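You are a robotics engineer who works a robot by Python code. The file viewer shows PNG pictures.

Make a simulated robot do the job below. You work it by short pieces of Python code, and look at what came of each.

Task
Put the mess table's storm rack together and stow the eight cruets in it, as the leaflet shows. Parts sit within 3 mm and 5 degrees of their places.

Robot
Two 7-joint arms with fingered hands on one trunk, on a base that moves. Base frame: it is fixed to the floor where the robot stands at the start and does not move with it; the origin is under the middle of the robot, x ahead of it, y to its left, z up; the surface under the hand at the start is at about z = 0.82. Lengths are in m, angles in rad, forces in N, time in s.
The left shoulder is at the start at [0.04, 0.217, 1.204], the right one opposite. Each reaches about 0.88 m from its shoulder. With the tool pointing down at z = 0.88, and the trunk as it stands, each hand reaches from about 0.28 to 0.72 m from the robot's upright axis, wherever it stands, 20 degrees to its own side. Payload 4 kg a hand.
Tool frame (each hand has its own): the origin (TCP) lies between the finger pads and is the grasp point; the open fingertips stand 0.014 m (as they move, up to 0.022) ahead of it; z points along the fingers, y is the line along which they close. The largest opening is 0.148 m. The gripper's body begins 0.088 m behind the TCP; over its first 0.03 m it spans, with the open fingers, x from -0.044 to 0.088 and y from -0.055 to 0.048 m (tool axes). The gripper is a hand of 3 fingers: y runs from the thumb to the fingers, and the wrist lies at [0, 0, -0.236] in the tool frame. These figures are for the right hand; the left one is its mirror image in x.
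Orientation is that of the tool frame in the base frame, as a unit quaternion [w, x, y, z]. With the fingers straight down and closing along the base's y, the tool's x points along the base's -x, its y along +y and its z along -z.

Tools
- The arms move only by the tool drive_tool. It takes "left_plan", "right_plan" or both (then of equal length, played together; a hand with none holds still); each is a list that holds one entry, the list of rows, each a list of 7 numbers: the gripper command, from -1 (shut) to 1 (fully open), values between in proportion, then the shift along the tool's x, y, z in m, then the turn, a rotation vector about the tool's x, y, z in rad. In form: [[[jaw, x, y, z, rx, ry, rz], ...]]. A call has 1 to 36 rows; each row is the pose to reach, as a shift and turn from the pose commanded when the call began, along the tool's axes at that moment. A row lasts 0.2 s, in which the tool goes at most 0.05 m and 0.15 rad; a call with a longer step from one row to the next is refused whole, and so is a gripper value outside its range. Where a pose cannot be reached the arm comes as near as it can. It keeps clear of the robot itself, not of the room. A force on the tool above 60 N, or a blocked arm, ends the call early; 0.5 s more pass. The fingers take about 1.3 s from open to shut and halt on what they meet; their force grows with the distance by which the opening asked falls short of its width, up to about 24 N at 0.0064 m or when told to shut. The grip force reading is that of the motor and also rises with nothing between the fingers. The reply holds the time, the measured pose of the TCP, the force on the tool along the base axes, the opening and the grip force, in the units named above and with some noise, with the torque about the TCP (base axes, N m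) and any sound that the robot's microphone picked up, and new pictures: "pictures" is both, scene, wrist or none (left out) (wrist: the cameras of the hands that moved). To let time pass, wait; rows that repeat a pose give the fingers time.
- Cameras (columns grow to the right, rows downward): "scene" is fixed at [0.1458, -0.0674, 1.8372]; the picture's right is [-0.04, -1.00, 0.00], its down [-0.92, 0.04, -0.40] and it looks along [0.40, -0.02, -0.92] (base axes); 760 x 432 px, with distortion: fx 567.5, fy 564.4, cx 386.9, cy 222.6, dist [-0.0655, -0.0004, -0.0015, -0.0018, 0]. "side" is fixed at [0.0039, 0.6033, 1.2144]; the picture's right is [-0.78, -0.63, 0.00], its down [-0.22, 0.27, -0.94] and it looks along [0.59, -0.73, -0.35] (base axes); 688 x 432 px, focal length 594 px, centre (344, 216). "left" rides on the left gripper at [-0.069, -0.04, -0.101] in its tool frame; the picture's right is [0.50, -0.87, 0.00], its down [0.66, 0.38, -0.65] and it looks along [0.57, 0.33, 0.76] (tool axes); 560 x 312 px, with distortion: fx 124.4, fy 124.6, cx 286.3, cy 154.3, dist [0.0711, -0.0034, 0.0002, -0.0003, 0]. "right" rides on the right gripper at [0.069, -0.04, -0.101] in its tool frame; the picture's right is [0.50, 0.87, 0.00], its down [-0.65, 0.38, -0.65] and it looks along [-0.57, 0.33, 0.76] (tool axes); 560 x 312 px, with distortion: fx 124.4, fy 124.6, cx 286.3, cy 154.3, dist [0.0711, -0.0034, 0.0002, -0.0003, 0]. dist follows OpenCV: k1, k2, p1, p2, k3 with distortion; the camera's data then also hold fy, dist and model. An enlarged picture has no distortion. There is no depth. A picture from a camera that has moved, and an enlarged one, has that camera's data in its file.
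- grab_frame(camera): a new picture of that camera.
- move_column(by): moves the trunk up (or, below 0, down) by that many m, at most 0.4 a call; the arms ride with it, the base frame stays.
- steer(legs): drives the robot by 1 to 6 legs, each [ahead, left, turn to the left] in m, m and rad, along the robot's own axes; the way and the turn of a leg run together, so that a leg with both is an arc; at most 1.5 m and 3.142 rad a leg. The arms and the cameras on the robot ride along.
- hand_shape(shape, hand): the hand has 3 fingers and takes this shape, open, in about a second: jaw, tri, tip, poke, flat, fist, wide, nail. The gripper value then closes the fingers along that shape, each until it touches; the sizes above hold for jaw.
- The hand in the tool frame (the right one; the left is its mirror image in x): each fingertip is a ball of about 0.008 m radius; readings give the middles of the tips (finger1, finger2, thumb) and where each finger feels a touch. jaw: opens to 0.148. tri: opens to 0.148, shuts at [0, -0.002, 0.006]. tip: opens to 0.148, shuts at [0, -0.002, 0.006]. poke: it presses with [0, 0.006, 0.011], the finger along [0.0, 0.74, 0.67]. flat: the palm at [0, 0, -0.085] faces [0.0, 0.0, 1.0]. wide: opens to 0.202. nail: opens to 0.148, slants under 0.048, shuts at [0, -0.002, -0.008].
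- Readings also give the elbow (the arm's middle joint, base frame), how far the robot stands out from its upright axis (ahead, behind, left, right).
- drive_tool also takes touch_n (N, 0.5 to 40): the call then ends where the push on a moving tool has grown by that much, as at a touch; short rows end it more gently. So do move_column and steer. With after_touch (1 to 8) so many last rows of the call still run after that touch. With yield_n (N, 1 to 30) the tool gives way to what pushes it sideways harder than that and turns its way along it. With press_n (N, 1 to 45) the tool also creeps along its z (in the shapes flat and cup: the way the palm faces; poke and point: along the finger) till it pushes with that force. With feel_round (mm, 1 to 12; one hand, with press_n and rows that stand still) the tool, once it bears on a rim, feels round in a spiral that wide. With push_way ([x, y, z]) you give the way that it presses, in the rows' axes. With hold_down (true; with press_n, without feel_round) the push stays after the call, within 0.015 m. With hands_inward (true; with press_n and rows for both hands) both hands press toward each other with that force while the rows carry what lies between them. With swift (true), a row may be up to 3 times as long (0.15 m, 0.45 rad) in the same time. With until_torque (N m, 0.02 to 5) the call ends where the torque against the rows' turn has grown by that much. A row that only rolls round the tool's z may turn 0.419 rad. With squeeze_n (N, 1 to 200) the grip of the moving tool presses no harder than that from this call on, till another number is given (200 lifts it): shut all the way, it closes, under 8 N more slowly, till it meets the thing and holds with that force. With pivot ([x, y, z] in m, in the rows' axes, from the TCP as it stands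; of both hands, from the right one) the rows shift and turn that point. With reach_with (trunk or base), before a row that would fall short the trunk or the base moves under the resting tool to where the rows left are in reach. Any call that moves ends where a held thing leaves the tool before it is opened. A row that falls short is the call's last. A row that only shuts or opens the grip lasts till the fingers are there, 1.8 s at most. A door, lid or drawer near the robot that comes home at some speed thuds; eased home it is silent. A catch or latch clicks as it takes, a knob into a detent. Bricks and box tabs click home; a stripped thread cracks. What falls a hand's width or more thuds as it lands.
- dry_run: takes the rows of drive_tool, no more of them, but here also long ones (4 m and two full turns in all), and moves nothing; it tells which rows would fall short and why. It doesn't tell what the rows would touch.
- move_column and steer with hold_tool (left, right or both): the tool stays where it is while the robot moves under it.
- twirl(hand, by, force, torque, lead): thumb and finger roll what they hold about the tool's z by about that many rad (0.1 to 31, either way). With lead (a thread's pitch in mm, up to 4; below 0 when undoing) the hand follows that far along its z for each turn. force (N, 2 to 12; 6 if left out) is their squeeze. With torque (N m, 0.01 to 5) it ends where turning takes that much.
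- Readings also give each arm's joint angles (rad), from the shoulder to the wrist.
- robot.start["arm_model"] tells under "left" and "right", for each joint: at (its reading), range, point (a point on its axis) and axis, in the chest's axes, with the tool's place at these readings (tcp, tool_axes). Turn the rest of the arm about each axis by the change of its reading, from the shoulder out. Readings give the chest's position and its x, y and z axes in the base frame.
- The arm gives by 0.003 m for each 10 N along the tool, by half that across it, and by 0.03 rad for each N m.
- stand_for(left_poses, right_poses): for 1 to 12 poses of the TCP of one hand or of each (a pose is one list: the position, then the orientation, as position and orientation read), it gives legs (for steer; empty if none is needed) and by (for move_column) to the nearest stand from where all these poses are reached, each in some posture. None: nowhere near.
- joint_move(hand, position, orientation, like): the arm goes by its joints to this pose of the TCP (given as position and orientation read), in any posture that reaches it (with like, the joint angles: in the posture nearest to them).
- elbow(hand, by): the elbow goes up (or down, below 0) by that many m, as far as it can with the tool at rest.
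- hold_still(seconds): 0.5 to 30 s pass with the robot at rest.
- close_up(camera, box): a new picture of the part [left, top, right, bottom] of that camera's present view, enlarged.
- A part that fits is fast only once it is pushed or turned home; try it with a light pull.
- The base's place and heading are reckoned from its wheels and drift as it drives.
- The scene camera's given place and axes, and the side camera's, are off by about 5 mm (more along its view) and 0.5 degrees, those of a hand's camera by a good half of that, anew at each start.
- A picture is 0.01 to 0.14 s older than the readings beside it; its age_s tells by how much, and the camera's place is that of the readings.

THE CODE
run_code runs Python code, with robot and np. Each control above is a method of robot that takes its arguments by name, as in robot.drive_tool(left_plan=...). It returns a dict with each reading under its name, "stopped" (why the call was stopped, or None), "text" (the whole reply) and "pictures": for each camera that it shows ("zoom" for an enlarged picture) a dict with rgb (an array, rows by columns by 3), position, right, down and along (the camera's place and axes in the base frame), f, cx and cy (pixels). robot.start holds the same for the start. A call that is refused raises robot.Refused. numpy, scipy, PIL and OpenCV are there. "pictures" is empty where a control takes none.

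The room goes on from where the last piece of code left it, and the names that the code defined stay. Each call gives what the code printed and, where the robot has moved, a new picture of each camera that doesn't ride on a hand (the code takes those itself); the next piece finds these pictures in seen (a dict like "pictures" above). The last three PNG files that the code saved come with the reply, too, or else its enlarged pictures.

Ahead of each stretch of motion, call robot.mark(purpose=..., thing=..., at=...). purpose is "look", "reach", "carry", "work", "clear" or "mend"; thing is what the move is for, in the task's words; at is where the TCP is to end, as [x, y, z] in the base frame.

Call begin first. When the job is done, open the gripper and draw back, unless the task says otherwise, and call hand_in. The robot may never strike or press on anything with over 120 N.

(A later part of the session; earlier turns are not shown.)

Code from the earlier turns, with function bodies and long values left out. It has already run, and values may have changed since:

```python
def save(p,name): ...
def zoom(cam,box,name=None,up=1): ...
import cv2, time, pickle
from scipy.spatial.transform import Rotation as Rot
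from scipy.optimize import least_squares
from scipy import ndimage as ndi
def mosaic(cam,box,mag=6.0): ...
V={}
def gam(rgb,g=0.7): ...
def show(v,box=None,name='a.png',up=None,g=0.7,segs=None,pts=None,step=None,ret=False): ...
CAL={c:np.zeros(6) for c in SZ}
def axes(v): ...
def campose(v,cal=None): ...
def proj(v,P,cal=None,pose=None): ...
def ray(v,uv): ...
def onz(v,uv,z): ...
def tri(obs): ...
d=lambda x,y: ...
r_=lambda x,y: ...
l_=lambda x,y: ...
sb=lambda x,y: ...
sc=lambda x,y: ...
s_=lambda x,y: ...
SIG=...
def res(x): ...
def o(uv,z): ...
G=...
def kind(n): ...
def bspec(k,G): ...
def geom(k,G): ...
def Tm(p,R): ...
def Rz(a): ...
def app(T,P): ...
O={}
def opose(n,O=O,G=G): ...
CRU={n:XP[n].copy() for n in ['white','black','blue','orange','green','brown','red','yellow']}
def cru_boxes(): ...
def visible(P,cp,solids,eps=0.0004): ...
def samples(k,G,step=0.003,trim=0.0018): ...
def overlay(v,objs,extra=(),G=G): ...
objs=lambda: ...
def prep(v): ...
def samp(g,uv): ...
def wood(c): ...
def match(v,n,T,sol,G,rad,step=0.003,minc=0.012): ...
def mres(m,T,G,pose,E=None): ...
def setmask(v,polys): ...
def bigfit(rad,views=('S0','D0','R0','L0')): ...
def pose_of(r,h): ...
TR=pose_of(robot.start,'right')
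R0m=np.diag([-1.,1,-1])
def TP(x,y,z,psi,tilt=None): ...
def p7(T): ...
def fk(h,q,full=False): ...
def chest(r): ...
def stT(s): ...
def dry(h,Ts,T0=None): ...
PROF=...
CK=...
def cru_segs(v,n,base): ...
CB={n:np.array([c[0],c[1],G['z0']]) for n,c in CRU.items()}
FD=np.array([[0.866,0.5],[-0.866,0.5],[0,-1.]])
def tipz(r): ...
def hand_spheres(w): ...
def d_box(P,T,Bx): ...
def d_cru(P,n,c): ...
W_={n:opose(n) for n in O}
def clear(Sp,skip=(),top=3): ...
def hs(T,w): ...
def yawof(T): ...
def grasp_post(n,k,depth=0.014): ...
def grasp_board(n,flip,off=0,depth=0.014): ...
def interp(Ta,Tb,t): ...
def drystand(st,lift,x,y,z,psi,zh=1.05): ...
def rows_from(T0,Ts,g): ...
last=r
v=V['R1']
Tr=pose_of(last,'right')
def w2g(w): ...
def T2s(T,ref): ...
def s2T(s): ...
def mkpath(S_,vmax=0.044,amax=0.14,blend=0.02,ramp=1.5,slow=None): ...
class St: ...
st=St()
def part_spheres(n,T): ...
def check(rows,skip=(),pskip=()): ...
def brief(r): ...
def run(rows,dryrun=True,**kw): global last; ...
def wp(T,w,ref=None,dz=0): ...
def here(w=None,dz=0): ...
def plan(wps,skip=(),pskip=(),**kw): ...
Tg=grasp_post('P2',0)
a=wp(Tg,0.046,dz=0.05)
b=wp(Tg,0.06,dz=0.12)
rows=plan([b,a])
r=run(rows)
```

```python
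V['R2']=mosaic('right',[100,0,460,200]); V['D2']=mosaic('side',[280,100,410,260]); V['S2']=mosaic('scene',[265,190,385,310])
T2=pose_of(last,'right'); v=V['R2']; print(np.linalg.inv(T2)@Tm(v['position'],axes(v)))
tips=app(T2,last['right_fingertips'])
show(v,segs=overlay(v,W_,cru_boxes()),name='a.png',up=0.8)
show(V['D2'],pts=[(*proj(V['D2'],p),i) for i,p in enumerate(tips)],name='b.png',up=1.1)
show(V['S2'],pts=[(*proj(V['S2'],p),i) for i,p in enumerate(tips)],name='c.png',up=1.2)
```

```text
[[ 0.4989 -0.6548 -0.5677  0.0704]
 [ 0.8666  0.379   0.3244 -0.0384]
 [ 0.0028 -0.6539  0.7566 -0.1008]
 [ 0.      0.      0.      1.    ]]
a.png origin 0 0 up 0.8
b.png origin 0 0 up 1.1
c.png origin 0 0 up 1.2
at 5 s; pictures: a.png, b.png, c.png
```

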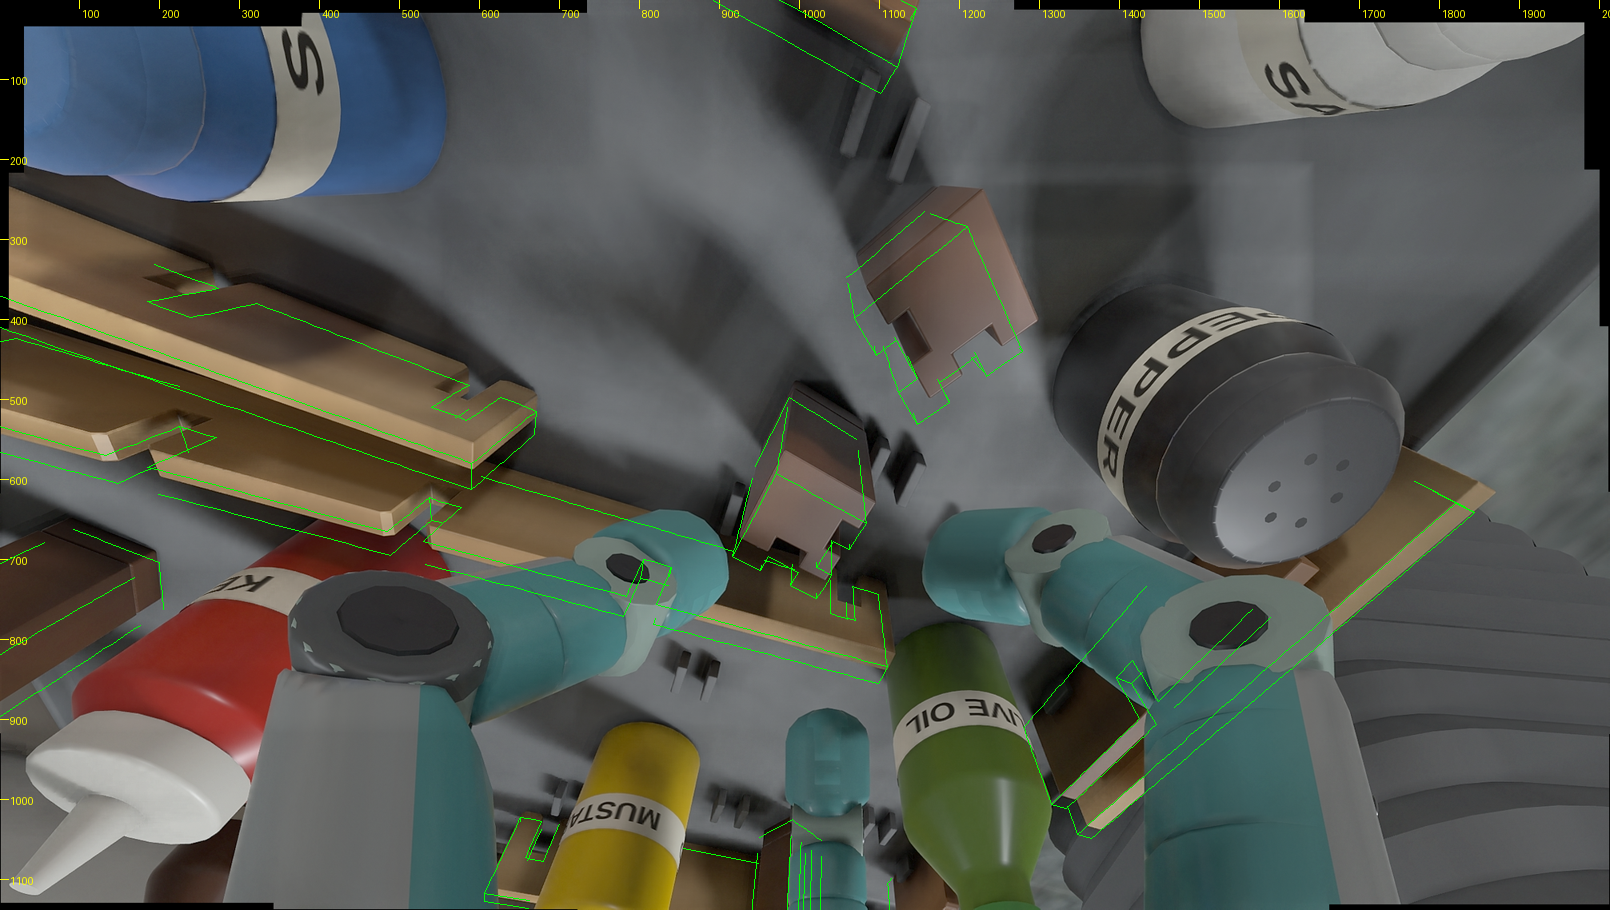

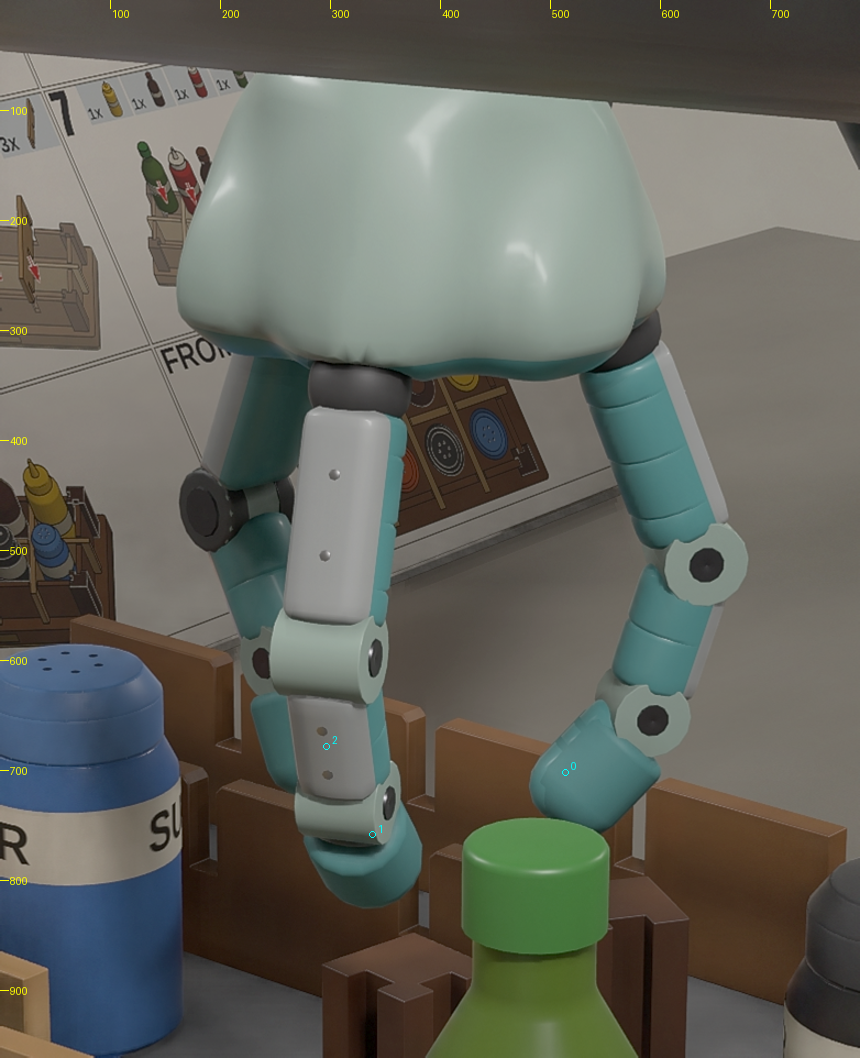

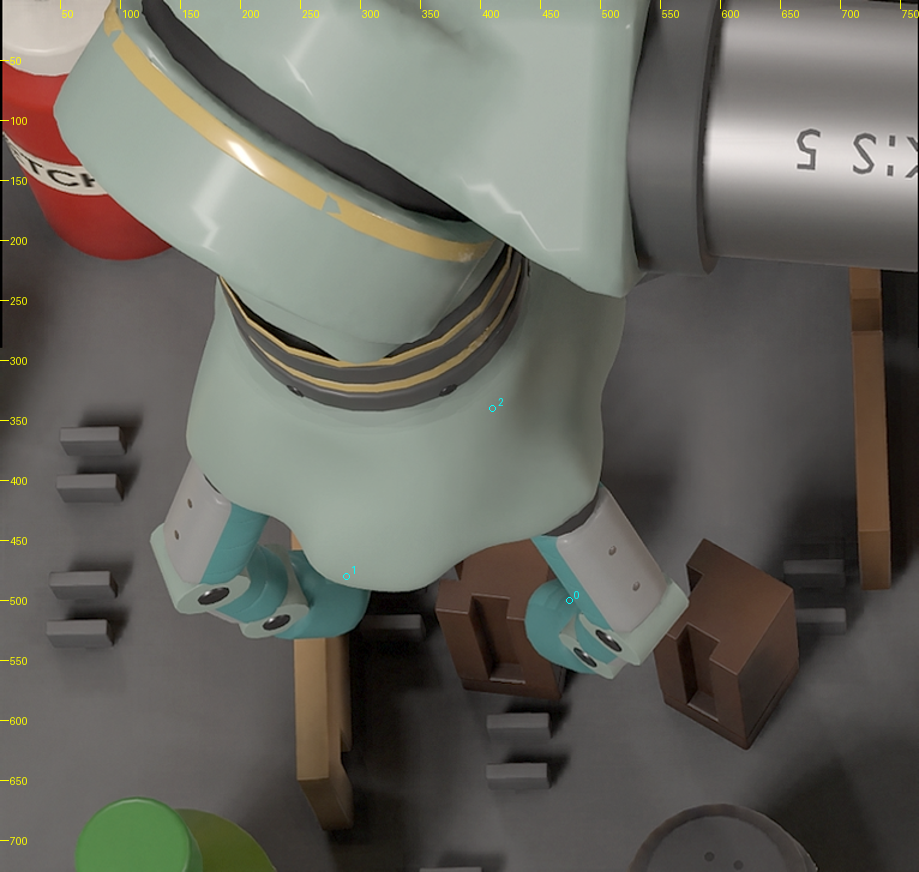

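```python
def solids(ob=None,cru=True):
    ob=W_ if ob is None else ob; out=[(T,geom(kind(n),G)[1]) for n,T in ob.items()]
    if cru:
        for n,c in CB.items():
            pr=np.array(PROF[CK[n]]); bx=[]
            for (z0,r0),(z1,r1) in zip(pr[:-1],pr[1:]):
                q=max(r0,r1)*0.80; bx.append([(-q,-q,z0),(q,q,z1+0.001)])
            for a in (0,np.pi/6,np.pi/3): out.append((Tm(c,Rz(a)),np.array(bx)))
    return out
def handmask(v):
    c=prep(v); teal=(c[...,1]>c[...,0]*1.05)&(c[...,2]>c[...,0]*1.0)&(c[...,1]>c[...,2]*0.975)
    teal=ndi.binary_opening(teal,iterations=2); v['mask']=ndi.binary_dilation(teal,iterations=4)
def fitview(v,names,rads=(25,14,8,5,3),sol=None):
    """free 6-dof pose of one view against the parts named; returns dv"""
    v['dv']=v.get('dv',np.zeros(6)); sol=sol or solids()
    for rad in rads:
        M=[m for n in names for m in [match(v,n,W_[n],sol,G,rad)] if m]; EE=[geom(kind(m['n']),G)[0] for m in M]
        def f(x):
            v['dv']=x; ps=campose(v); return np.concatenate([mres(m,W_[m['n']],G,ps,E) for m,E in zip(M,EE)]+[x/np.r_[[.005]*3,[.01]*3]])
        s=least_squares(f,v['dv'].copy(),loss='cauchy',f_scale=max(0.7,rad/5),x_scale=0.001); v['dv']=s.x
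    r=f(s.x); print('n',len(r),'med %.2f'%np.median(np.abs(r)),'dv',np.round(s.x*1000,1))
for k in('R1','R2'): handmask(V[k])
fitview(V['R1'],list(W_))
V['R2']['dv']=V['R1']['dv'].copy()
fitview(V['R2'],list(W_))
show(V['R2'],segs=overlay(V['R2'],W_,cru_boxes()),name='a.png',up=0.7)
```

```text
n 1945 med 0.28 dv [ 1.4  3.4 -0.3 -0.3 -0.7 -1. ]
n 723 med 0.32 dv [-0.1  5.9  0.3  0.5  0.  -2.1]
a.png origin 0 0 up 0.7
at 5 s; pictures: a.png
```

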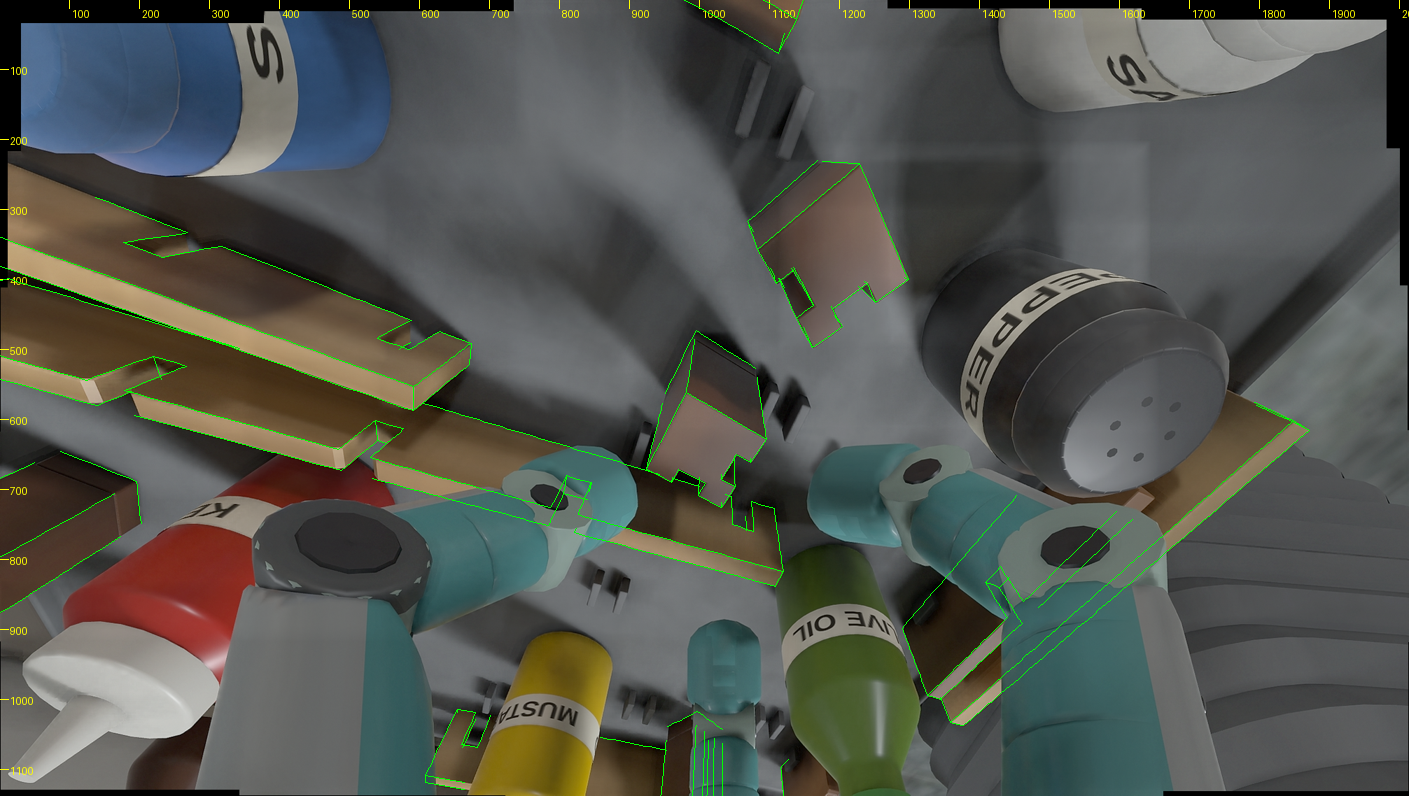

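```python
al=np.array([-0.866*np.sin(0.7135),0.5*np.sin(0.7135),np.cos(0.7135)]); rt=np.array([0.5,0.8660254,0]); MN=Tm([0.06928,-0.04,-0.101],np.array([rt,np.cross(al,rt),al]).T)
print(MN)
def toolT(v): return Tm(v['position'],axes(v))@np.linalg.inv(MN)
for k in('R0','R1','R2'): print(k,T2s(toolT(V[k]),50))
caps=[('R2','R2',2,1,'m',(397/.8,618/.8)),('R2','R2',2,1,'d',(627/.8,569/.8)),('R2','R2',0,-1,'m',(1228/.8,625/.8)),('R2','R2',0,-1,'d',(1054/.8,539/.8)),
('R1','R1',2,1,'m',(294/.85,648/.85)),('R1','R1',2,1,'d',(359/.85,472/.85)),('R1','R1',0,-1,'m',(1461/.85,650/.85)),('R1','R1',0,-1,'d',(1389/.85,474/.85)),
('D2','R2',0,1,'m',(706/1.1,565/1.1)),('D2','R2',0,1,'d',(652/1.1,720/1.1)),('D2','R2',1,-1,'m',(375/1.1,657/1.1)),('D2','R2',1,-1,'d',(389/1.1,803/1.1)),('D2','R2',2,-1,'m',(200/1.1,512/1.1)),('D2','R2',2,-1,'d',(262/1.1,662/1.1)),
('S2','R2',1,-1,'m',(213/1.2,595/1.2)),('S2','R2',1,-1,'d',(276/1.2,621/1.2)),('S2','R2',0,1,'m',(608/1.2,640/1.2)),('S2','R2',0,1,'d',(586/1.2,657/1.2)),
('S0','R0',2,1,'m',(1650+548/1.2,720+112/1.2)),('S0','R0',2,1,'d',(1650+579/1.2,720+168/1.2)),('S0','R0',1,1,'m',sc(1437,418)),('S0','R0',1,1,'d',sc(1402,440))]
CP={k:Tm(*campose(V[k])) for k in('R0','R1','R2')}   # true camera poses in the model's frame
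def T6(x): return Tm(x[:3],Rot.from_rotvec(x[3:6]).as_matrix())
def l6(T): return np.r_[T[:3,3],Rot.from_matrix(T[:3,:3]).as_rotvec()]
def f(x,usecaps=True):
    Mt=MN@T6(x[:6]); OD=T6(x[6:12]); fs={'R2':x[12:16],'R1':x[16:20],'R0':x[16:20]}; hw={'m':x[20],'d':x[21]}; r=[]
    for k in('R1','R2'):
        Tt=CP[k]@np.linalg.inv(Mt); r.append(l6(np.linalg.inv(OD@toolT(V[k]))@Tt)/np.r_[[.0004]*3,[.001]*3])
    if usecaps:
      for vk,hk,fi,sd,j,uv in caps:
        Tt=CP[hk]@np.linalg.inv(Mt); dd=FD[fi]; t=np.array([-dd[1],dd[0]]); rr,zz=fs[hk][:2] if j=='m' else fs[hk][2:]
        h=hw[j]+(x[22] if (fi==2 and j=='m') else 0)
        P=app(Tt,[*(dd*rr+t*sd*h),zz]); dist=np.linalg.norm(P-campose(V[vk])[0]); r.append((proj(V[vk],P)-uv)/V[vk]['f']*dist/0.0005)
    r+=[x[:6]/SIG['right'],x[6:12]/[.01,.01,.004,.002,.002,.01],(x[12:]-x0[12:])/0.02]
    return np.concatenate(r)
x0=np.r_[np.zeros(12),.057,-.04,.046,-.01,.068,-.042,.08,-.013,.0105,.009,0.001]
for uc in(False,True):
    s=least_squares(f,x0,args=(uc,),loss='soft_l1',x_scale=0.001); print(uc,'mount',s.x[:6]*1000,'odo',s.x[6:12]*1000,'\n fing',s.x[12:]*1000); print(np.round(f(s.x,uc)[:56],1))
print(CAL['right']*1000)
```

```text
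[[ 0.5    -0.6548 -0.5668  0.0693]
 [ 0.866   0.378   0.3272 -0.04  ]
 [ 0.     -0.6545  0.7561 -0.101 ]
 [ 0.      0.      0.      1.    ]]
R0 [ 0.4196 -0.1711  1.1134 -0.043  -0.0004  0.0011]
R1 [ 0.4366  0.0911  1.1136 15.5812 -0.001   0.002 ]
R2 [ 0.4699  0.0235  0.9373 81.0064  0.002   0.0013]
False mount [-0.2045  2.0541  7.9838  2.7029  0.5748  0.6262] odo [-1.7169  2.9567 -0.7432 -0.6157  0.2759 -0.1094] 
 fing [ 57.  -40.   46.  -10.   68.  -42.   80.  -13.   10.5   9.    1. ]
[-0.1 -0.1  0.8 -0.   0.1 -0.5 -0.   0.1 -0.7  0.   0.   0.5 -0.1  0.7  2.   0.5  0.1  0.1 -0.2  0.3 -0.2 -0.3  0.1 -0.   0.   0.   0.   0.   0.
  0.   0.   0.   0.   0.   0. ]
True mount [ 0.3786  2.0565  8.3463  2.5677 -2.798   5.2322] odo [-0.9606  0.0191 -0.602  -0.7593 -0.0095  5.5176] 
 fing [ 56.1497 -41.5919  45.3017  -8.8983  66.7931 -46.7842  79.7739 -11.9468   8.1043   6.8012   1.6456]
[ -0.2  -0.1   0.7   0.2   0.2  -0.6  -0.    0.2  -0.7   0.2  -0.2   0.5   7.6   1.2  -8.6  -7.2   0.8   1.   -0.5   2.4   0.6  -0.6   3.    0.2
   0.2   0.5   0.6  -2.7   1.2  -0.8  -0.5  -0.4   0.1   0.4  -0.9  -0.2   3.3   2.   -3.2   5.8  -0.4   0.7   0.6  -0.8   1.7  -0.2   0.7  -2.
   0.2   0.8  -0.1  -1.   25.9 -15.4  21.3 -13.6]
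[ 1.9463  0.1716  7.5169  3.678   1.9512 -0.0691]
at 5 s; pictures: none, as the robot has not moved
```

```python
caps2=caps[:-2]
def f(x):
    Mt=MN@T6(x[:6]); OD=T6(x[6:12]); r=[]
    for k in('R1','R2'):
        Tt=CP[k]@np.linalg.inv(Mt); r.append(l6(np.linalg.inv(OD@toolT(V[k]))@Tt)/np.r_[[.0004]*3,[.001]*3])
    for vk,hk,fi,sd,j,uv in caps2:
        y=x[12+10*(fi==2):22+10*(fi==2)]; fs=y[:4] if hk=='R2' else y[4:8]
        Tt=CP[hk]@np.linalg.inv(Mt); dd=FD[fi]; t=np.array([-dd[1],dd[0]]); rr,zz=fs[:2] if j=='m' else fs[2:]
        P=app(Tt,[*(dd*rr+t*sd*y[8+(j=='d')]),zz]); dist=np.linalg.norm(P-campose(V[vk])[0]); r.append((proj(V[vk],P)-uv)/V[vk]['f']*dist/0.0004)
    r+=[x[:6]/SIG['right'],x[6:12]/[.01,.01,.004,.002,.002,.01],(x[12:]-x0[12:])/0.02]
    return np.concatenate(r)
x0=np.r_[np.zeros(12),[.057,-.04,.046,-.01,.068,-.042,.08,-.013,.0105,.009]*2]
s=least_squares(f,x0,loss='soft_l1',x_scale=0.001); print('mount',s.x[:6]*1000,'odo',s.x[6:12]*1000,'\n fing',s.x[12:22]*1000,'\n thumb',s.x[22:]*1000); print(np.round(f(s.x)[:52],1))
print('sd',np.sqrt(np.diag(np.linalg.inv(s.jac.T@s.jac)))[:12]*1000)
Tt=CP['R2']@np.linalg.inv(MN@T6(s.x[:6])); tips=app(Tt,last['right_fingertips']); XS=s.x.copy()
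def circ(v,P,r,col=(0,255,0)):
    p,A=campose(v); dd=P-p; dd/=np.linalg.norm(dd); e1=np.cross(dd,A[:,0]); e1/=np.linalg.norm(e1); e2=np.cross(dd,e1); a=np.linspace(0,2*np.pi,37)[:,None]
    uv=proj(v,P+r*(np.cos(a)*e1+np.sin(a)*e2)); return [(uv[i],uv[i+1],col) for i in range(36)]
show(V['R2'],box=[650,550,1500,1100],segs=sum([circ(V['R2'],p,0.008) for p in tips],[]),name='a.png',up=1.4)
show(V['D2'],box=[150,400,720,850],segs=sum([circ(V['D2'],p,0.008) for p in tips],[]),name='b.png',up=1.8)
```

```text
mount [ 0.5692  1.8625  8.6941  3.0485 -0.9171  2.4791] odo [-0.9464  1.866  -0.16   -0.2697  0.1013  2.3119] 
 fing [ 55.9851 -41.1586  45.8905  -8.6086  66.8623 -46.6072  78.3095 -14.5288   8.6501   7.8632] 
 thumb [ 58.3994 -41.6725  40.2278 -13.1771  66.4496 -46.6298  78.6392 -14.8522   9.4554   8.4429]
[ 0.3 -0.5  0.8  0.2  0.  -0.5 -0.6 -0.1 -0.8 -0.2  0.   0.6 -0.  -0.4  0.  -0.3 -0.8  0.5 -0.6  0.3  0.1  0.2  0.1  0.1 -0.  -0.  -0.  -0.   0.6
 -0.5  0.6 -0.1  0.1  0.3 -0.3  0.1  0.5 -0.3  0.2 -0.2 -0.1  0.6 -0.2  0.6  0.3 -0.1 -0.2 -0.3  0.3  0.2  0.2  0.1]
sd [0.2781 1.9556 2.2638 1.0893 1.7577 1.9043 1.1117 1.5816 2.9804 1.0325 1.0209 2.4529]
a.png origin 650 550 up 1.4
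b.png origin 150 400 up 1.8
at 5 s; pictures: a.png, b.png
```

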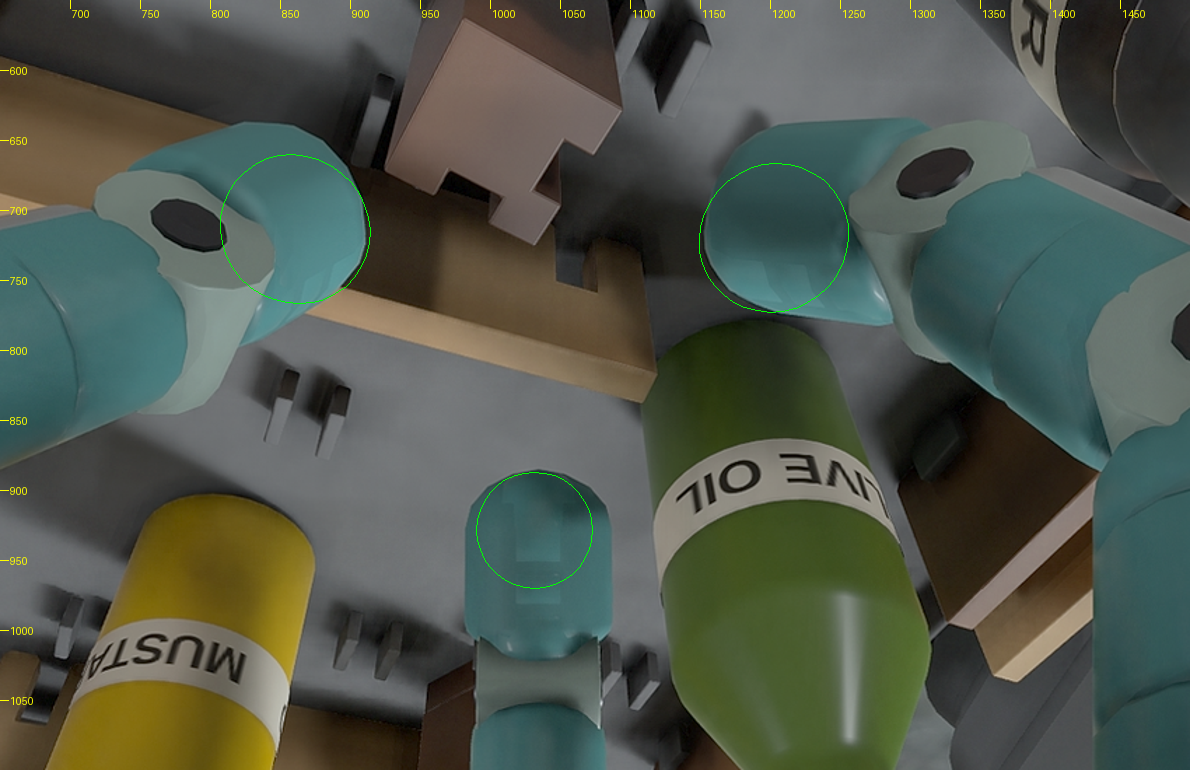

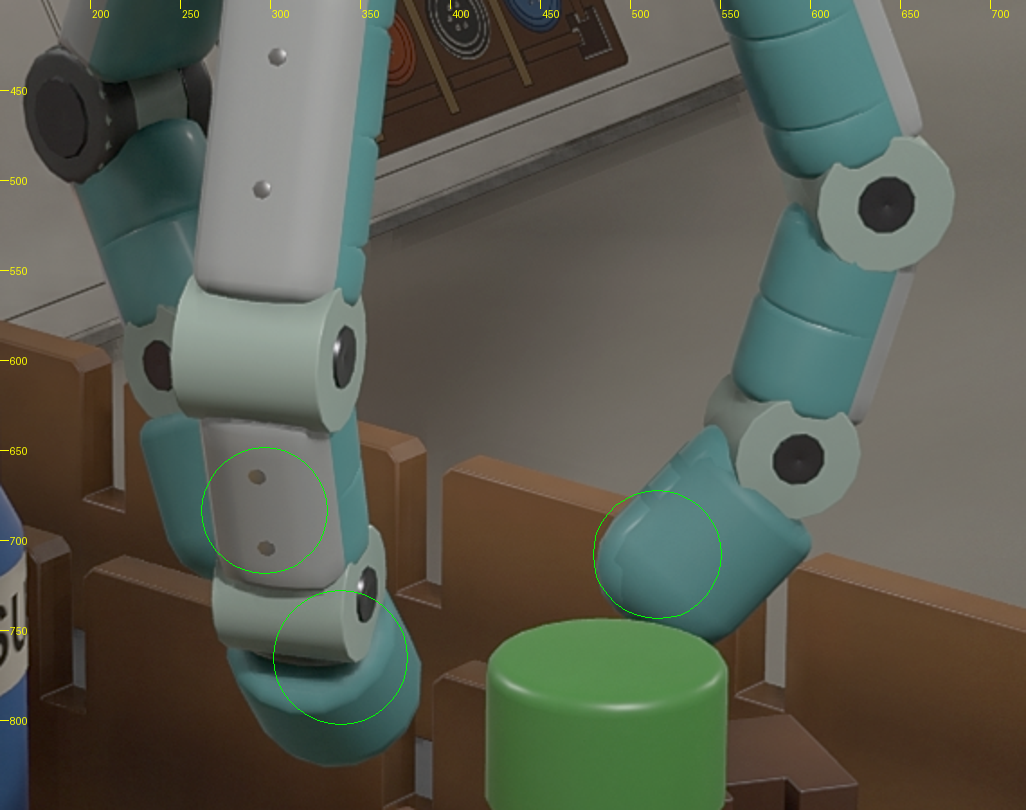

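```python
CAL['right']=XS[:6].copy(); OD=T6(XS[6:12]); HV=[]
def adopt(v):
    if 'raw' not in v: v['raw']=Tm(v['position'],axes(v))
    T=OD@v['raw']; v['position']=T[:3,3]; v['right'],v['down'],v['along']=T[:3,:3].T; v['dv']=np.zeros(6); return v
def trueT(v): return Tm(*campose(v))@np.linalg.inv(MN@T6(CAL['right']))
for k in('R1','R2'): adopt(V[k]); fitview(V[k],list(W_),rads=(8,4,3)); V[k]['CP']=Tm(*campose(V[k])); HV.append((V[k]['raw'],V[k]['CP']))
def tipz(r): return 0.006
FJ={'f':[(0.008,.047,-.037,.027,-.003),(0.0305,.056,-.0412,.0459,-.0086),(0.082,.0668,-.0466,.0783,-.0145)],'t':[(0.008,.046,-.037,.021,-.011),(0.0305,.0584,-.0417,.0402,-.0132),(0.082,.0665,-.0466,.0786,-.0148)]}
def hand_spheres(w):
    r=w/2+0.008; S_=[]
    for i,dd in enumerate(FD):
        tb=np.array(FJ['t' if i==2 else 'f']); rm,zm,rd,zd=[np.interp(r,tb[:,0],tb[:,k]) for k in range(1,5)]
        ax=np.array([r-rd,0.006-zd]); ax/=np.linalg.norm(ax); bk=np.array([ax[1],-ax[0]])*0.0022
        for ch in ([(r+bk[0]-ax[0]*.001,0.006+bk[1]-ax[1]*.001,.010),(r+bk[0]-ax[0]*.012,0.006+bk[1]-ax[1]*.012,.0105)],[(rd,zd,.0095),(rm,zm,.0115),(0.039,-0.088,.0115)]):
            for a,b in zip(ch[:-1],ch[1:]):
                for t in np.linspace(0,1,6):
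                    q=np.array(a)*(1-t)+np.array(b)*t; S_.append([dd[0]*q[0],dd[1]*q[0],q[1],q[2]])
    for z in(-0.1,-0.12):
        for a in np.arange(12)*np.pi/6: S_.append([0.036*np.cos(a),0.036*np.sin(a),z,0.016])
        S_.append([0,0,z,0.016])
    S_+=[[0.076,-0.044,-0.11,0.021],[0.058,-0.034,-0.118,0.014],[0,0,-0.17,0.055],[0,0,-0.23,0.08]]
    return np.array(S_)
for n in('P1','P2','P3','P4'):
    for k in range(4):
        Tg=grasp_post(n,k,0.012); print(n,k,round((yawof(W_[n])+90*k)%360),clear(hs(Tg,0.042),[n]))
gone=['P1','P2','P3','P4']
for n,offs in (('LR1',[0]),('LR2',[0,-0.034,-0.068]),('E1',[0]),('E2',[0]),('SP',[0,-0.034,-0.068]),('D1',[-0.034,0.034]),('D2',[-.034,0,.034]),('D3',[-.034,0,.034])):
    for off in offs:
        for fl in(0,1): print(n,off,fl,clear(hs(grasp_board(n,fl,off,0.012),0.028),gone+[n]))
    gone.append(n)
```

```text
n 1945 med 0.28 dv [-0.1 -0.2 -0.3 -0.2 -0.   0.5]
n 723 med 0.32 dv [ 0.1  0.2  0.3 -0.   0.2 -0.6]
P1 0 151 [('D3', -1.3), ('yellow', 22.0), ('E1', 24.9)]
P1 1 241 [('D3', 7.2), ('basket', 31.9), ('E1', 36.4)]
P1 2 331 [('D3', -4.8), ('yellow', 14.9), ('basket', 25.1)]
P1 3 61 [('D3', -4.9), ('yellow', 7.3), ('basket', 17.8)]
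P2 0 81 [('SP', 3.0), ('P3', 3.1), ('black', 21.7)]
P2 1 171 [('SP', 7.1), ('P3', 16.6), ('black', 17.9)]
P2 2 261 [('P3', 6.8), ('SP', 9.3), ('green', 36.5)]
P2 3 351 [('P3', -1.4), ('SP', 9.1), ('green', 24.0)]
P3 0 57 [('P2', -7.7), ('black', 3.8), ('LR2', 9.5)]
P3 1 147 [('black', -8.5), ('P2', 2.1), ('LR2', 3.1)]
P3 2 237 [('black', 12.0), ('LR2', 14.2), ('P2', 17.7)]
P3 3 327 [('P2', 4.6), ('white', 7.4), ('LR2', 25.3)]
P4 0 348 [('red', 11.6), ('brown', 21.1), ('SP', 37.0)]
P4 1 78 [('red', 22.2), ('brown', 26.7), ('SP', 40.8)]
P4 2 168 [('red', 10.4), ('SP', 39.2), ('brown', 52.0)]
P4 3 258 [('brown', 26.6), ('red', 26.7), ('SP', 29.8)]
LR1 0 0 [('LR2', 30.9), ('blue', 64.0), ('orange', 74.6)]
LR1 0 1 [('LR2', 23.2), ('blue', 39.8), ('orange', 69.6)]
LR2 0 0 [('blue', 5.0), ('orange', 20.2), ('D2', 74.2)]
LR2 0 1 [('blue', -11.4), ('orange', 38.3), ('D2', 59.1)]
LR2 -0.034 0 [('blue', -8.5), ('orange', 52.2), ('white', 71.5)]
LR2 -0.034 1 [('blue', -2.3), ('orange', 48.5), ('D2', 59.6)]
LR2 -0.068 0 [('blue', -4.7), ('white', 48.9), ('D2', 75.3)]
LR2 -0.068 1 [('blue', 31.1), ('white', 52.2), ('D2', 61.5)]
E1 0 0 [('green', 4.1), ('D1', 31.4), ('E2', 48.5)]
E1 0 1 [('green', 27.1), ('D3', 34.2), ('basket', 38.9)]
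E2 0 0 [('D1', -11.4), ('green', 12.4), ('black', 38.4)]
E2 0 1 [('D1', -14.0), ('green', -7.4), ('black', 12.1)]
SP 0 0 [('red', -11.2), ('D2', -9.9), ('blue', 20.5)]
SP 0 1 [('D2', -5.1), ('red', -1.5), ('blue', 33.7)]
SP -0.034 0 [('red', -5.0), ('D2', 4.5), ('blue', 43.3)]
SP -0.034 1 [('D2', -7.2), ('red', -5.1), ('blue', 33.4)]
SP -0.068 0 [('red', 24.6), ('D2', 38.4), ('green', 41.5)]
SP -0.068 1 [('D2', 4.9), ('red', 7.9), ('yellow', 41.9)]
D1 -0.034 0 [('black', 16.2), ('green', 63.2), ('white', 67.6)]
D1 -0.034 1 [('black', 23.7), ('green', 35.0), ('white', 72.7)]
D1 0.034 0 [('green', 6.5), ('black', 47.6), ('white', 102.6)]
D1 0.034 1 [('green', 20.1), ('black', 44.6), ('white', 122.3)]
D2 -0.034 0 [('blue', -11.4), ('red', 18.7), ('orange', 66.7)]
D2 -0.034 1 [('red', -1.7), ('blue', 16.4), ('orange', 30.4)]
D2 0 0 [('blue', 3.4), ('red', 17.8), ('orange', 34.1)]
D2 0 1 [('blue', 1.7), ('orange', 6.0), ('red', 12.7)]
D2 0.034 0 [('orange', 1.9), ('red', 21.5), ('blue', 35.9)]
D2 0.034 1 [('orange', 2.9), ('blue', 6.3), ('red', 40.5)]
D3 -0.034 0 [('basket', 4.9), ('yellow', 25.5), ('green', 100.0)]
D3 -0.034 1 [('basket', -11.0), ('yellow', 7.2), ('green', 106.7)]
D3 0 0 [('yellow', -3.3), ('basket', 3.0), ('brown', 97.0)]
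D3 0 1 [('basket', -12.9), ('yellow', 11.0), ('brown', 80.0)]
D3 0.034 0 [('yellow', -10.6), ('basket', 1.1), ('brown', 67.9)]
D3 0.034 1 [('basket', -14.8), ('yellow', 12.5), ('brown', 48.3)]
at 5 s; pictures: none, as the robot has not moved
```

```python
def sync(v): st.cmd=T2s(trueT(v),st.cmd[3])
def look(box=(200,30,372,165),mag=6):
    v=adopt(mosaic('right',list(box),mag)); handmask(v); return v
sync(V['R2']); print(st.cmd)
Tg=grasp_post('P2',0,0.012); g=wp(Tg,0.041); a=g.copy(); a[2]+=0.03
rows=plan([a,g],skip=['P2'],vmax=0.02,blend=0.005)
r=run(rows)
v=look((170,20,400,170)); fitview(v,['P2','P3','SP','D2'],rads=(10,6,3)); Tt=trueT(v); print('off target',l6(np.linalg.inv(Tg)@Tt)*1000, 'fk',l6(np.linalg.inv(Tg)@toolT(v))*1000)
tips=app(Tt,last['right_fingertips'])
show(v,segs=overlay(v,W_)+sum([circ(v,p,0.008,(255,255,0)) for p in tips],[]),name='a.png',up=0.9)
```

```text
[ 0.4691  0.0269  0.9374 81.105   0.0017  0.0016]
5 rows; clearance hand/part [('P3', 3.1), ('SP', 3.3), ('black', 21.8)] []
t 6.9 pos [0.476  0.0201 0.883 ] psi 80.43 err mm [ 2.5 -2.7  0.1] F [-0.1, 0.2, 0.3] M [0.0, -0.01, 0.03] w 0.0403 gf 0.1 | stop: None
    right joints allow a turn about the tool's z of: [2.443, -4.189]
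n 346 med 0.38 dv [-0.5 -1.1  1.4 -0.5  1.1 -0.8]
off target [ 0.2269 -0.2722 -0.1212  5.3868  7.9399  2.7315] fk [-0.9617 -0.6058  1.2277  6.3663  7.2288  1.9542]
a.png origin 0 0 up 0.9
at 7 s; pictures: scene, side, a.png
```

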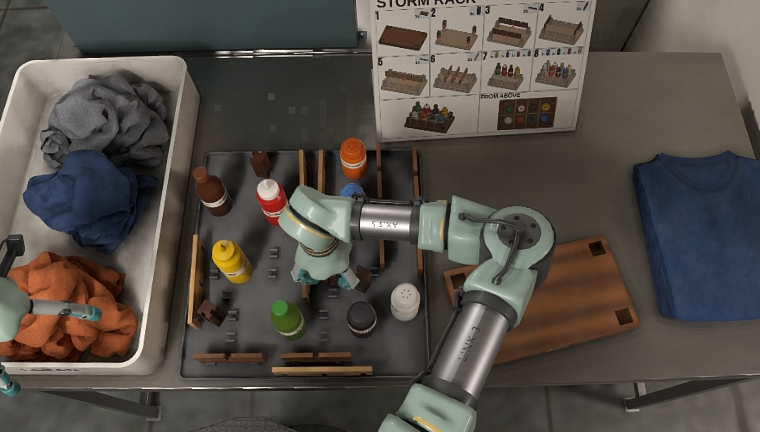

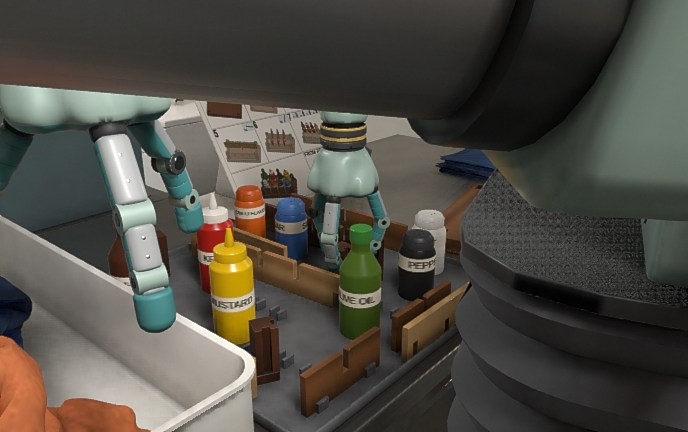

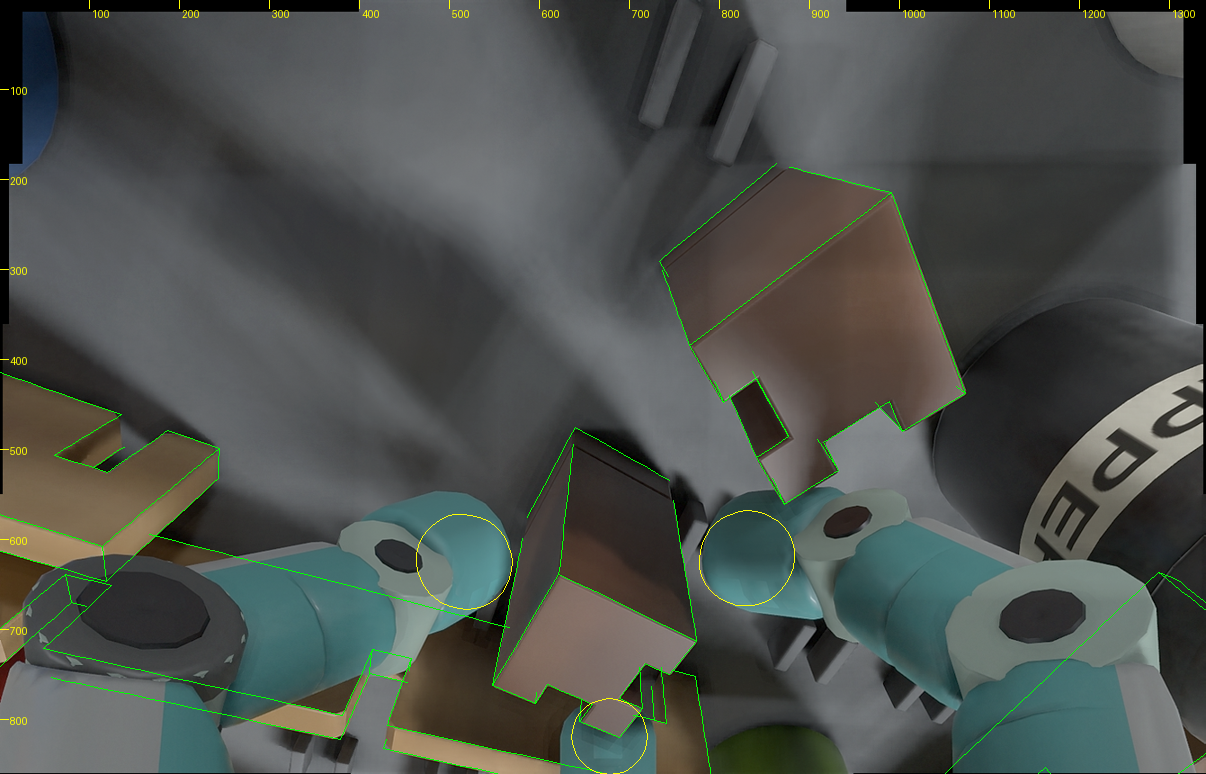

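```python
HV.append((v['raw'],Tm(*campose(v))))
def fitobj(v,n,T0,rads=(14,9,5,3),sol=None,prior=(.004,.08),free=(1,1,1,1,1,1),vs=None):
    """pose of part n (model frame) from one or more views"""
    vs=vs or [v]; x=np.zeros(6); fr=np.array(free,bool); E,Bx=geom(kind(n),G); sol=sol or []
    c=Tm([0,0,0 if n=='B' else 0.03],np.eye(3)); ci=np.linalg.inv(c)
    mk=lambda x:T0@c@T6(x)@ci
    for rad in rads:
        T=mk(x); M=[m for u in vs for m in [match(u,n,T,sol+[(T,Bx)],G,rad,step=0.002)] if m]; ps=[campose(m['v']) for m in M]
        def f(y):
            xx=np.zeros(6); xx[fr]=y; return np.concatenate([mres(m,mk(xx),G,p,E) for m,p in zip(M,ps)]+[(xx/np.repeat(prior,3))[fr]])
        s=least_squares(f,x[fr],loss='cauchy',f_scale=max(0.6,rad/5),x_scale=np.repeat([.001,.02],3)[fr]); x[fr]=s.x
    r=f(s.x); sd=np.sqrt(np.diag(np.linalg.inv(s.jac.T@s.jac)))
    print(n,'n',len(r),'med %.2f'%np.median(np.abs(r)),'d(mm,deg)',np.round(x[:3]*1000,2),np.round(np.degrees(x[3:]),2),'sd',np.round(sd*1000,1))
    return mk(x)
def close(sq=12):
    s=here(); s[6]=0.0; r=run([s],dryrun=False,squeeze_n=sq); st.minw=r['right_grip_width']; print(r['right_fingertips']); return r
r=close(12)
v=look((190,20,380,160)); fitview(v,['P3','SP','D2'],rads=(10,6,3)); Tt=trueT(v)
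Tp=fitobj(v,'P2',W_['P2']); print('in hand',l6(np.linalg.inv(Tt)@Tp))
tips=app(Tt,last['right_fingertips'])
show(v,box=[250,350,850,800],segs=overlay(v,{'P2':Tp})+sum([circ(v,p,0.008,(255,255,0)) for p in tips],[]),name='a.png',up=1.6)
```

```text
t 8.5 pos [0.476  0.02   0.8831] psi 80.43 err mm [ 2.5 -2.8  0.2] F [0.3, -0.6, 0.6] M [-0.01, 0.0, -0.02] w 0.0251 gf 12.0 | stop: None
    right_mean force: [0.19, 0.04, 0.22] / right_touch: [[0.0115, 0.0086, 0.0045], [-0.0135, 0.007, 0.0055], [-0.0006, -0.0078, 0.0034]] / right joints allow a turn about the tool's z of: [2.443, -4.189]
[[0.0173, 0.007, 0.0054], [-0.0179, 0.0072, 0.005], [0.0004, -0.0147, 0.0033]]
n 159 med 0.43 dv [-0.4 -0.6  1.2 -4.7  2.8 -0.9]
P2 n 45 med 0.48 d(mm,deg) [ 0.1   2.15 -0.76] [ 6.63 -1.11  7.39] sd [0.4 0.2 0.9 3.2 5.1 7.9]
in hand [-0.0014  0.0031  0.0595  0.2063  3.0977 -0.185 ]
a.png origin 250 350 up 1.6
at 8 s; pictures: scene, side, a.png
```

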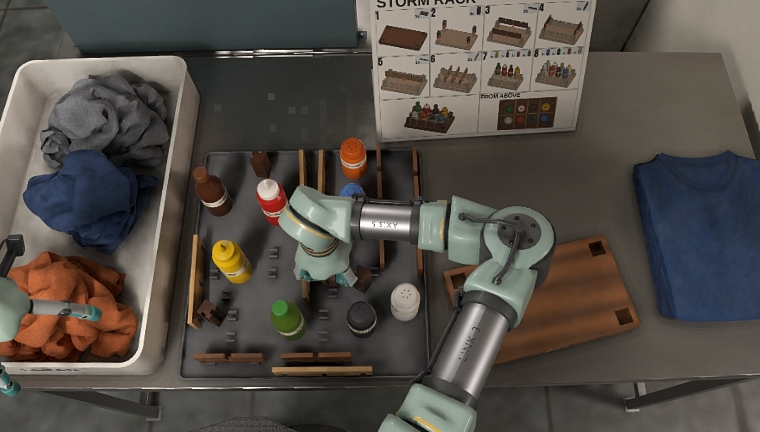

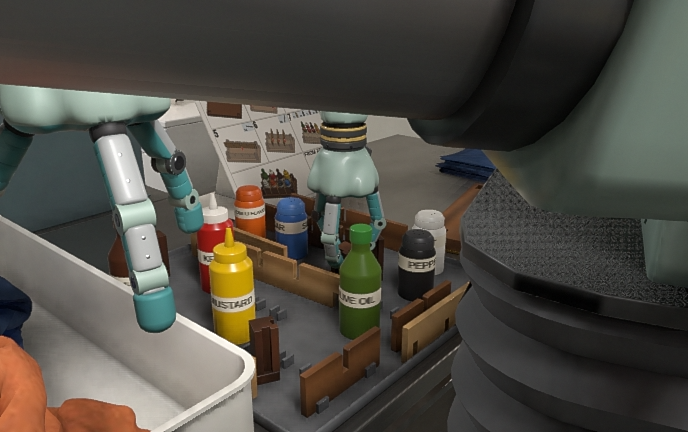

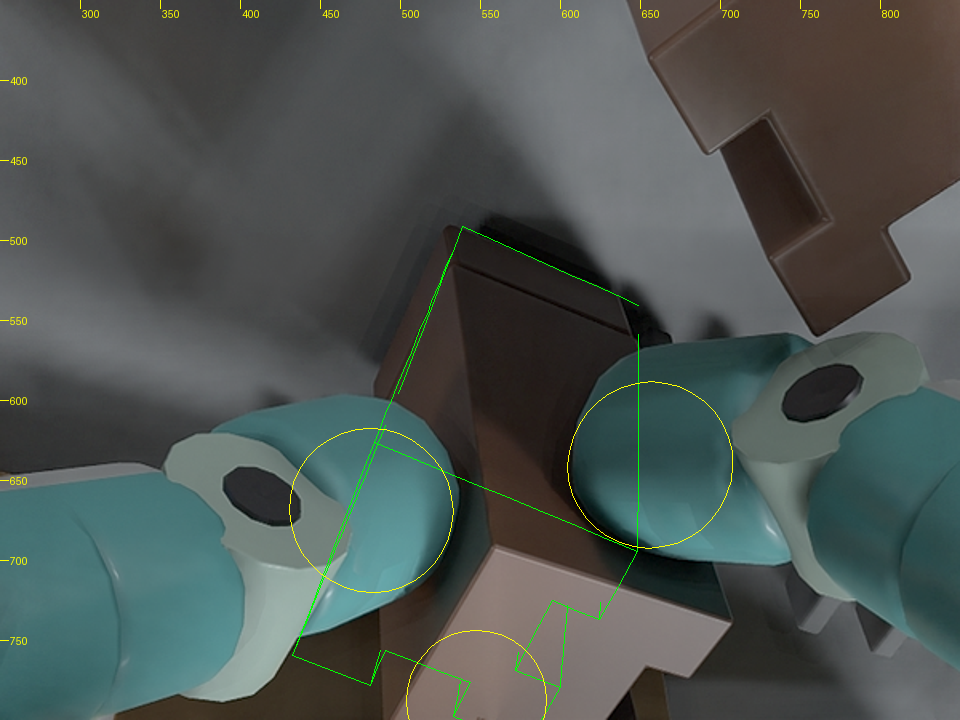

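```python
v=look((215,50,375,190)); fitview(v,['P3','SP','D2'],rads=(10,6,3)); Tt=trueT(v)
ax=Tt[:3,0]; piv=W_['P2'][:3,3]+Tt[:3,1]*0.013; Rr=Rot.from_rotvec(np.cross([0,0,1.],Tt[:3,1])*np.radians(9)).as_matrix()
T0=Tm(piv-Rr@piv,Rr)@W_['P2']
Tp=fitobj(v,'P2',T0,rads=(20,14,9,5,3)); H_=np.linalg.inv(Tt)@Tp; print('in hand',H_, 'tilt',np.degrees(np.arccos(Tp[2,2])))
tips=app(Tt,last['right_fingertips']); print('tips in post frame',app(np.linalg.inv(Tp),tips))
show(v,segs=overlay(v,{'P2':Tp})+sum([circ(v,p,0.008,(255,255,0)) for p in tips],[]),name='a.png',up=1.3)
```

```text
n 156 med 0.35 dv [-0.3 -1.   1.5 -1.6  2.5 -1.2]
P2 n 88 med 0.22 d(mm,deg) [ 0.69  0.63 -0.01] [2.08 1.29 4.2 ] sd [0.1 0.1 0.2 1.5 2.  3.2]
in hand [[-0.997   0.0752 -0.015  -0.0008]
 [ 0.0729  0.9904  0.1173 -0.0006]
 [ 0.0236  0.1159 -0.993   0.0577]
 [ 0.      0.      0.      1.    ]] tilt 7.10270973367028
tips in post frame [[-0.0187  0.0028  0.0525]
 [ 0.0164  0.0003  0.0535]
 [-0.0035 -0.0202  0.0523]]
a.png origin 0 0 up 1.3
at 8 s; pictures: a.png
```

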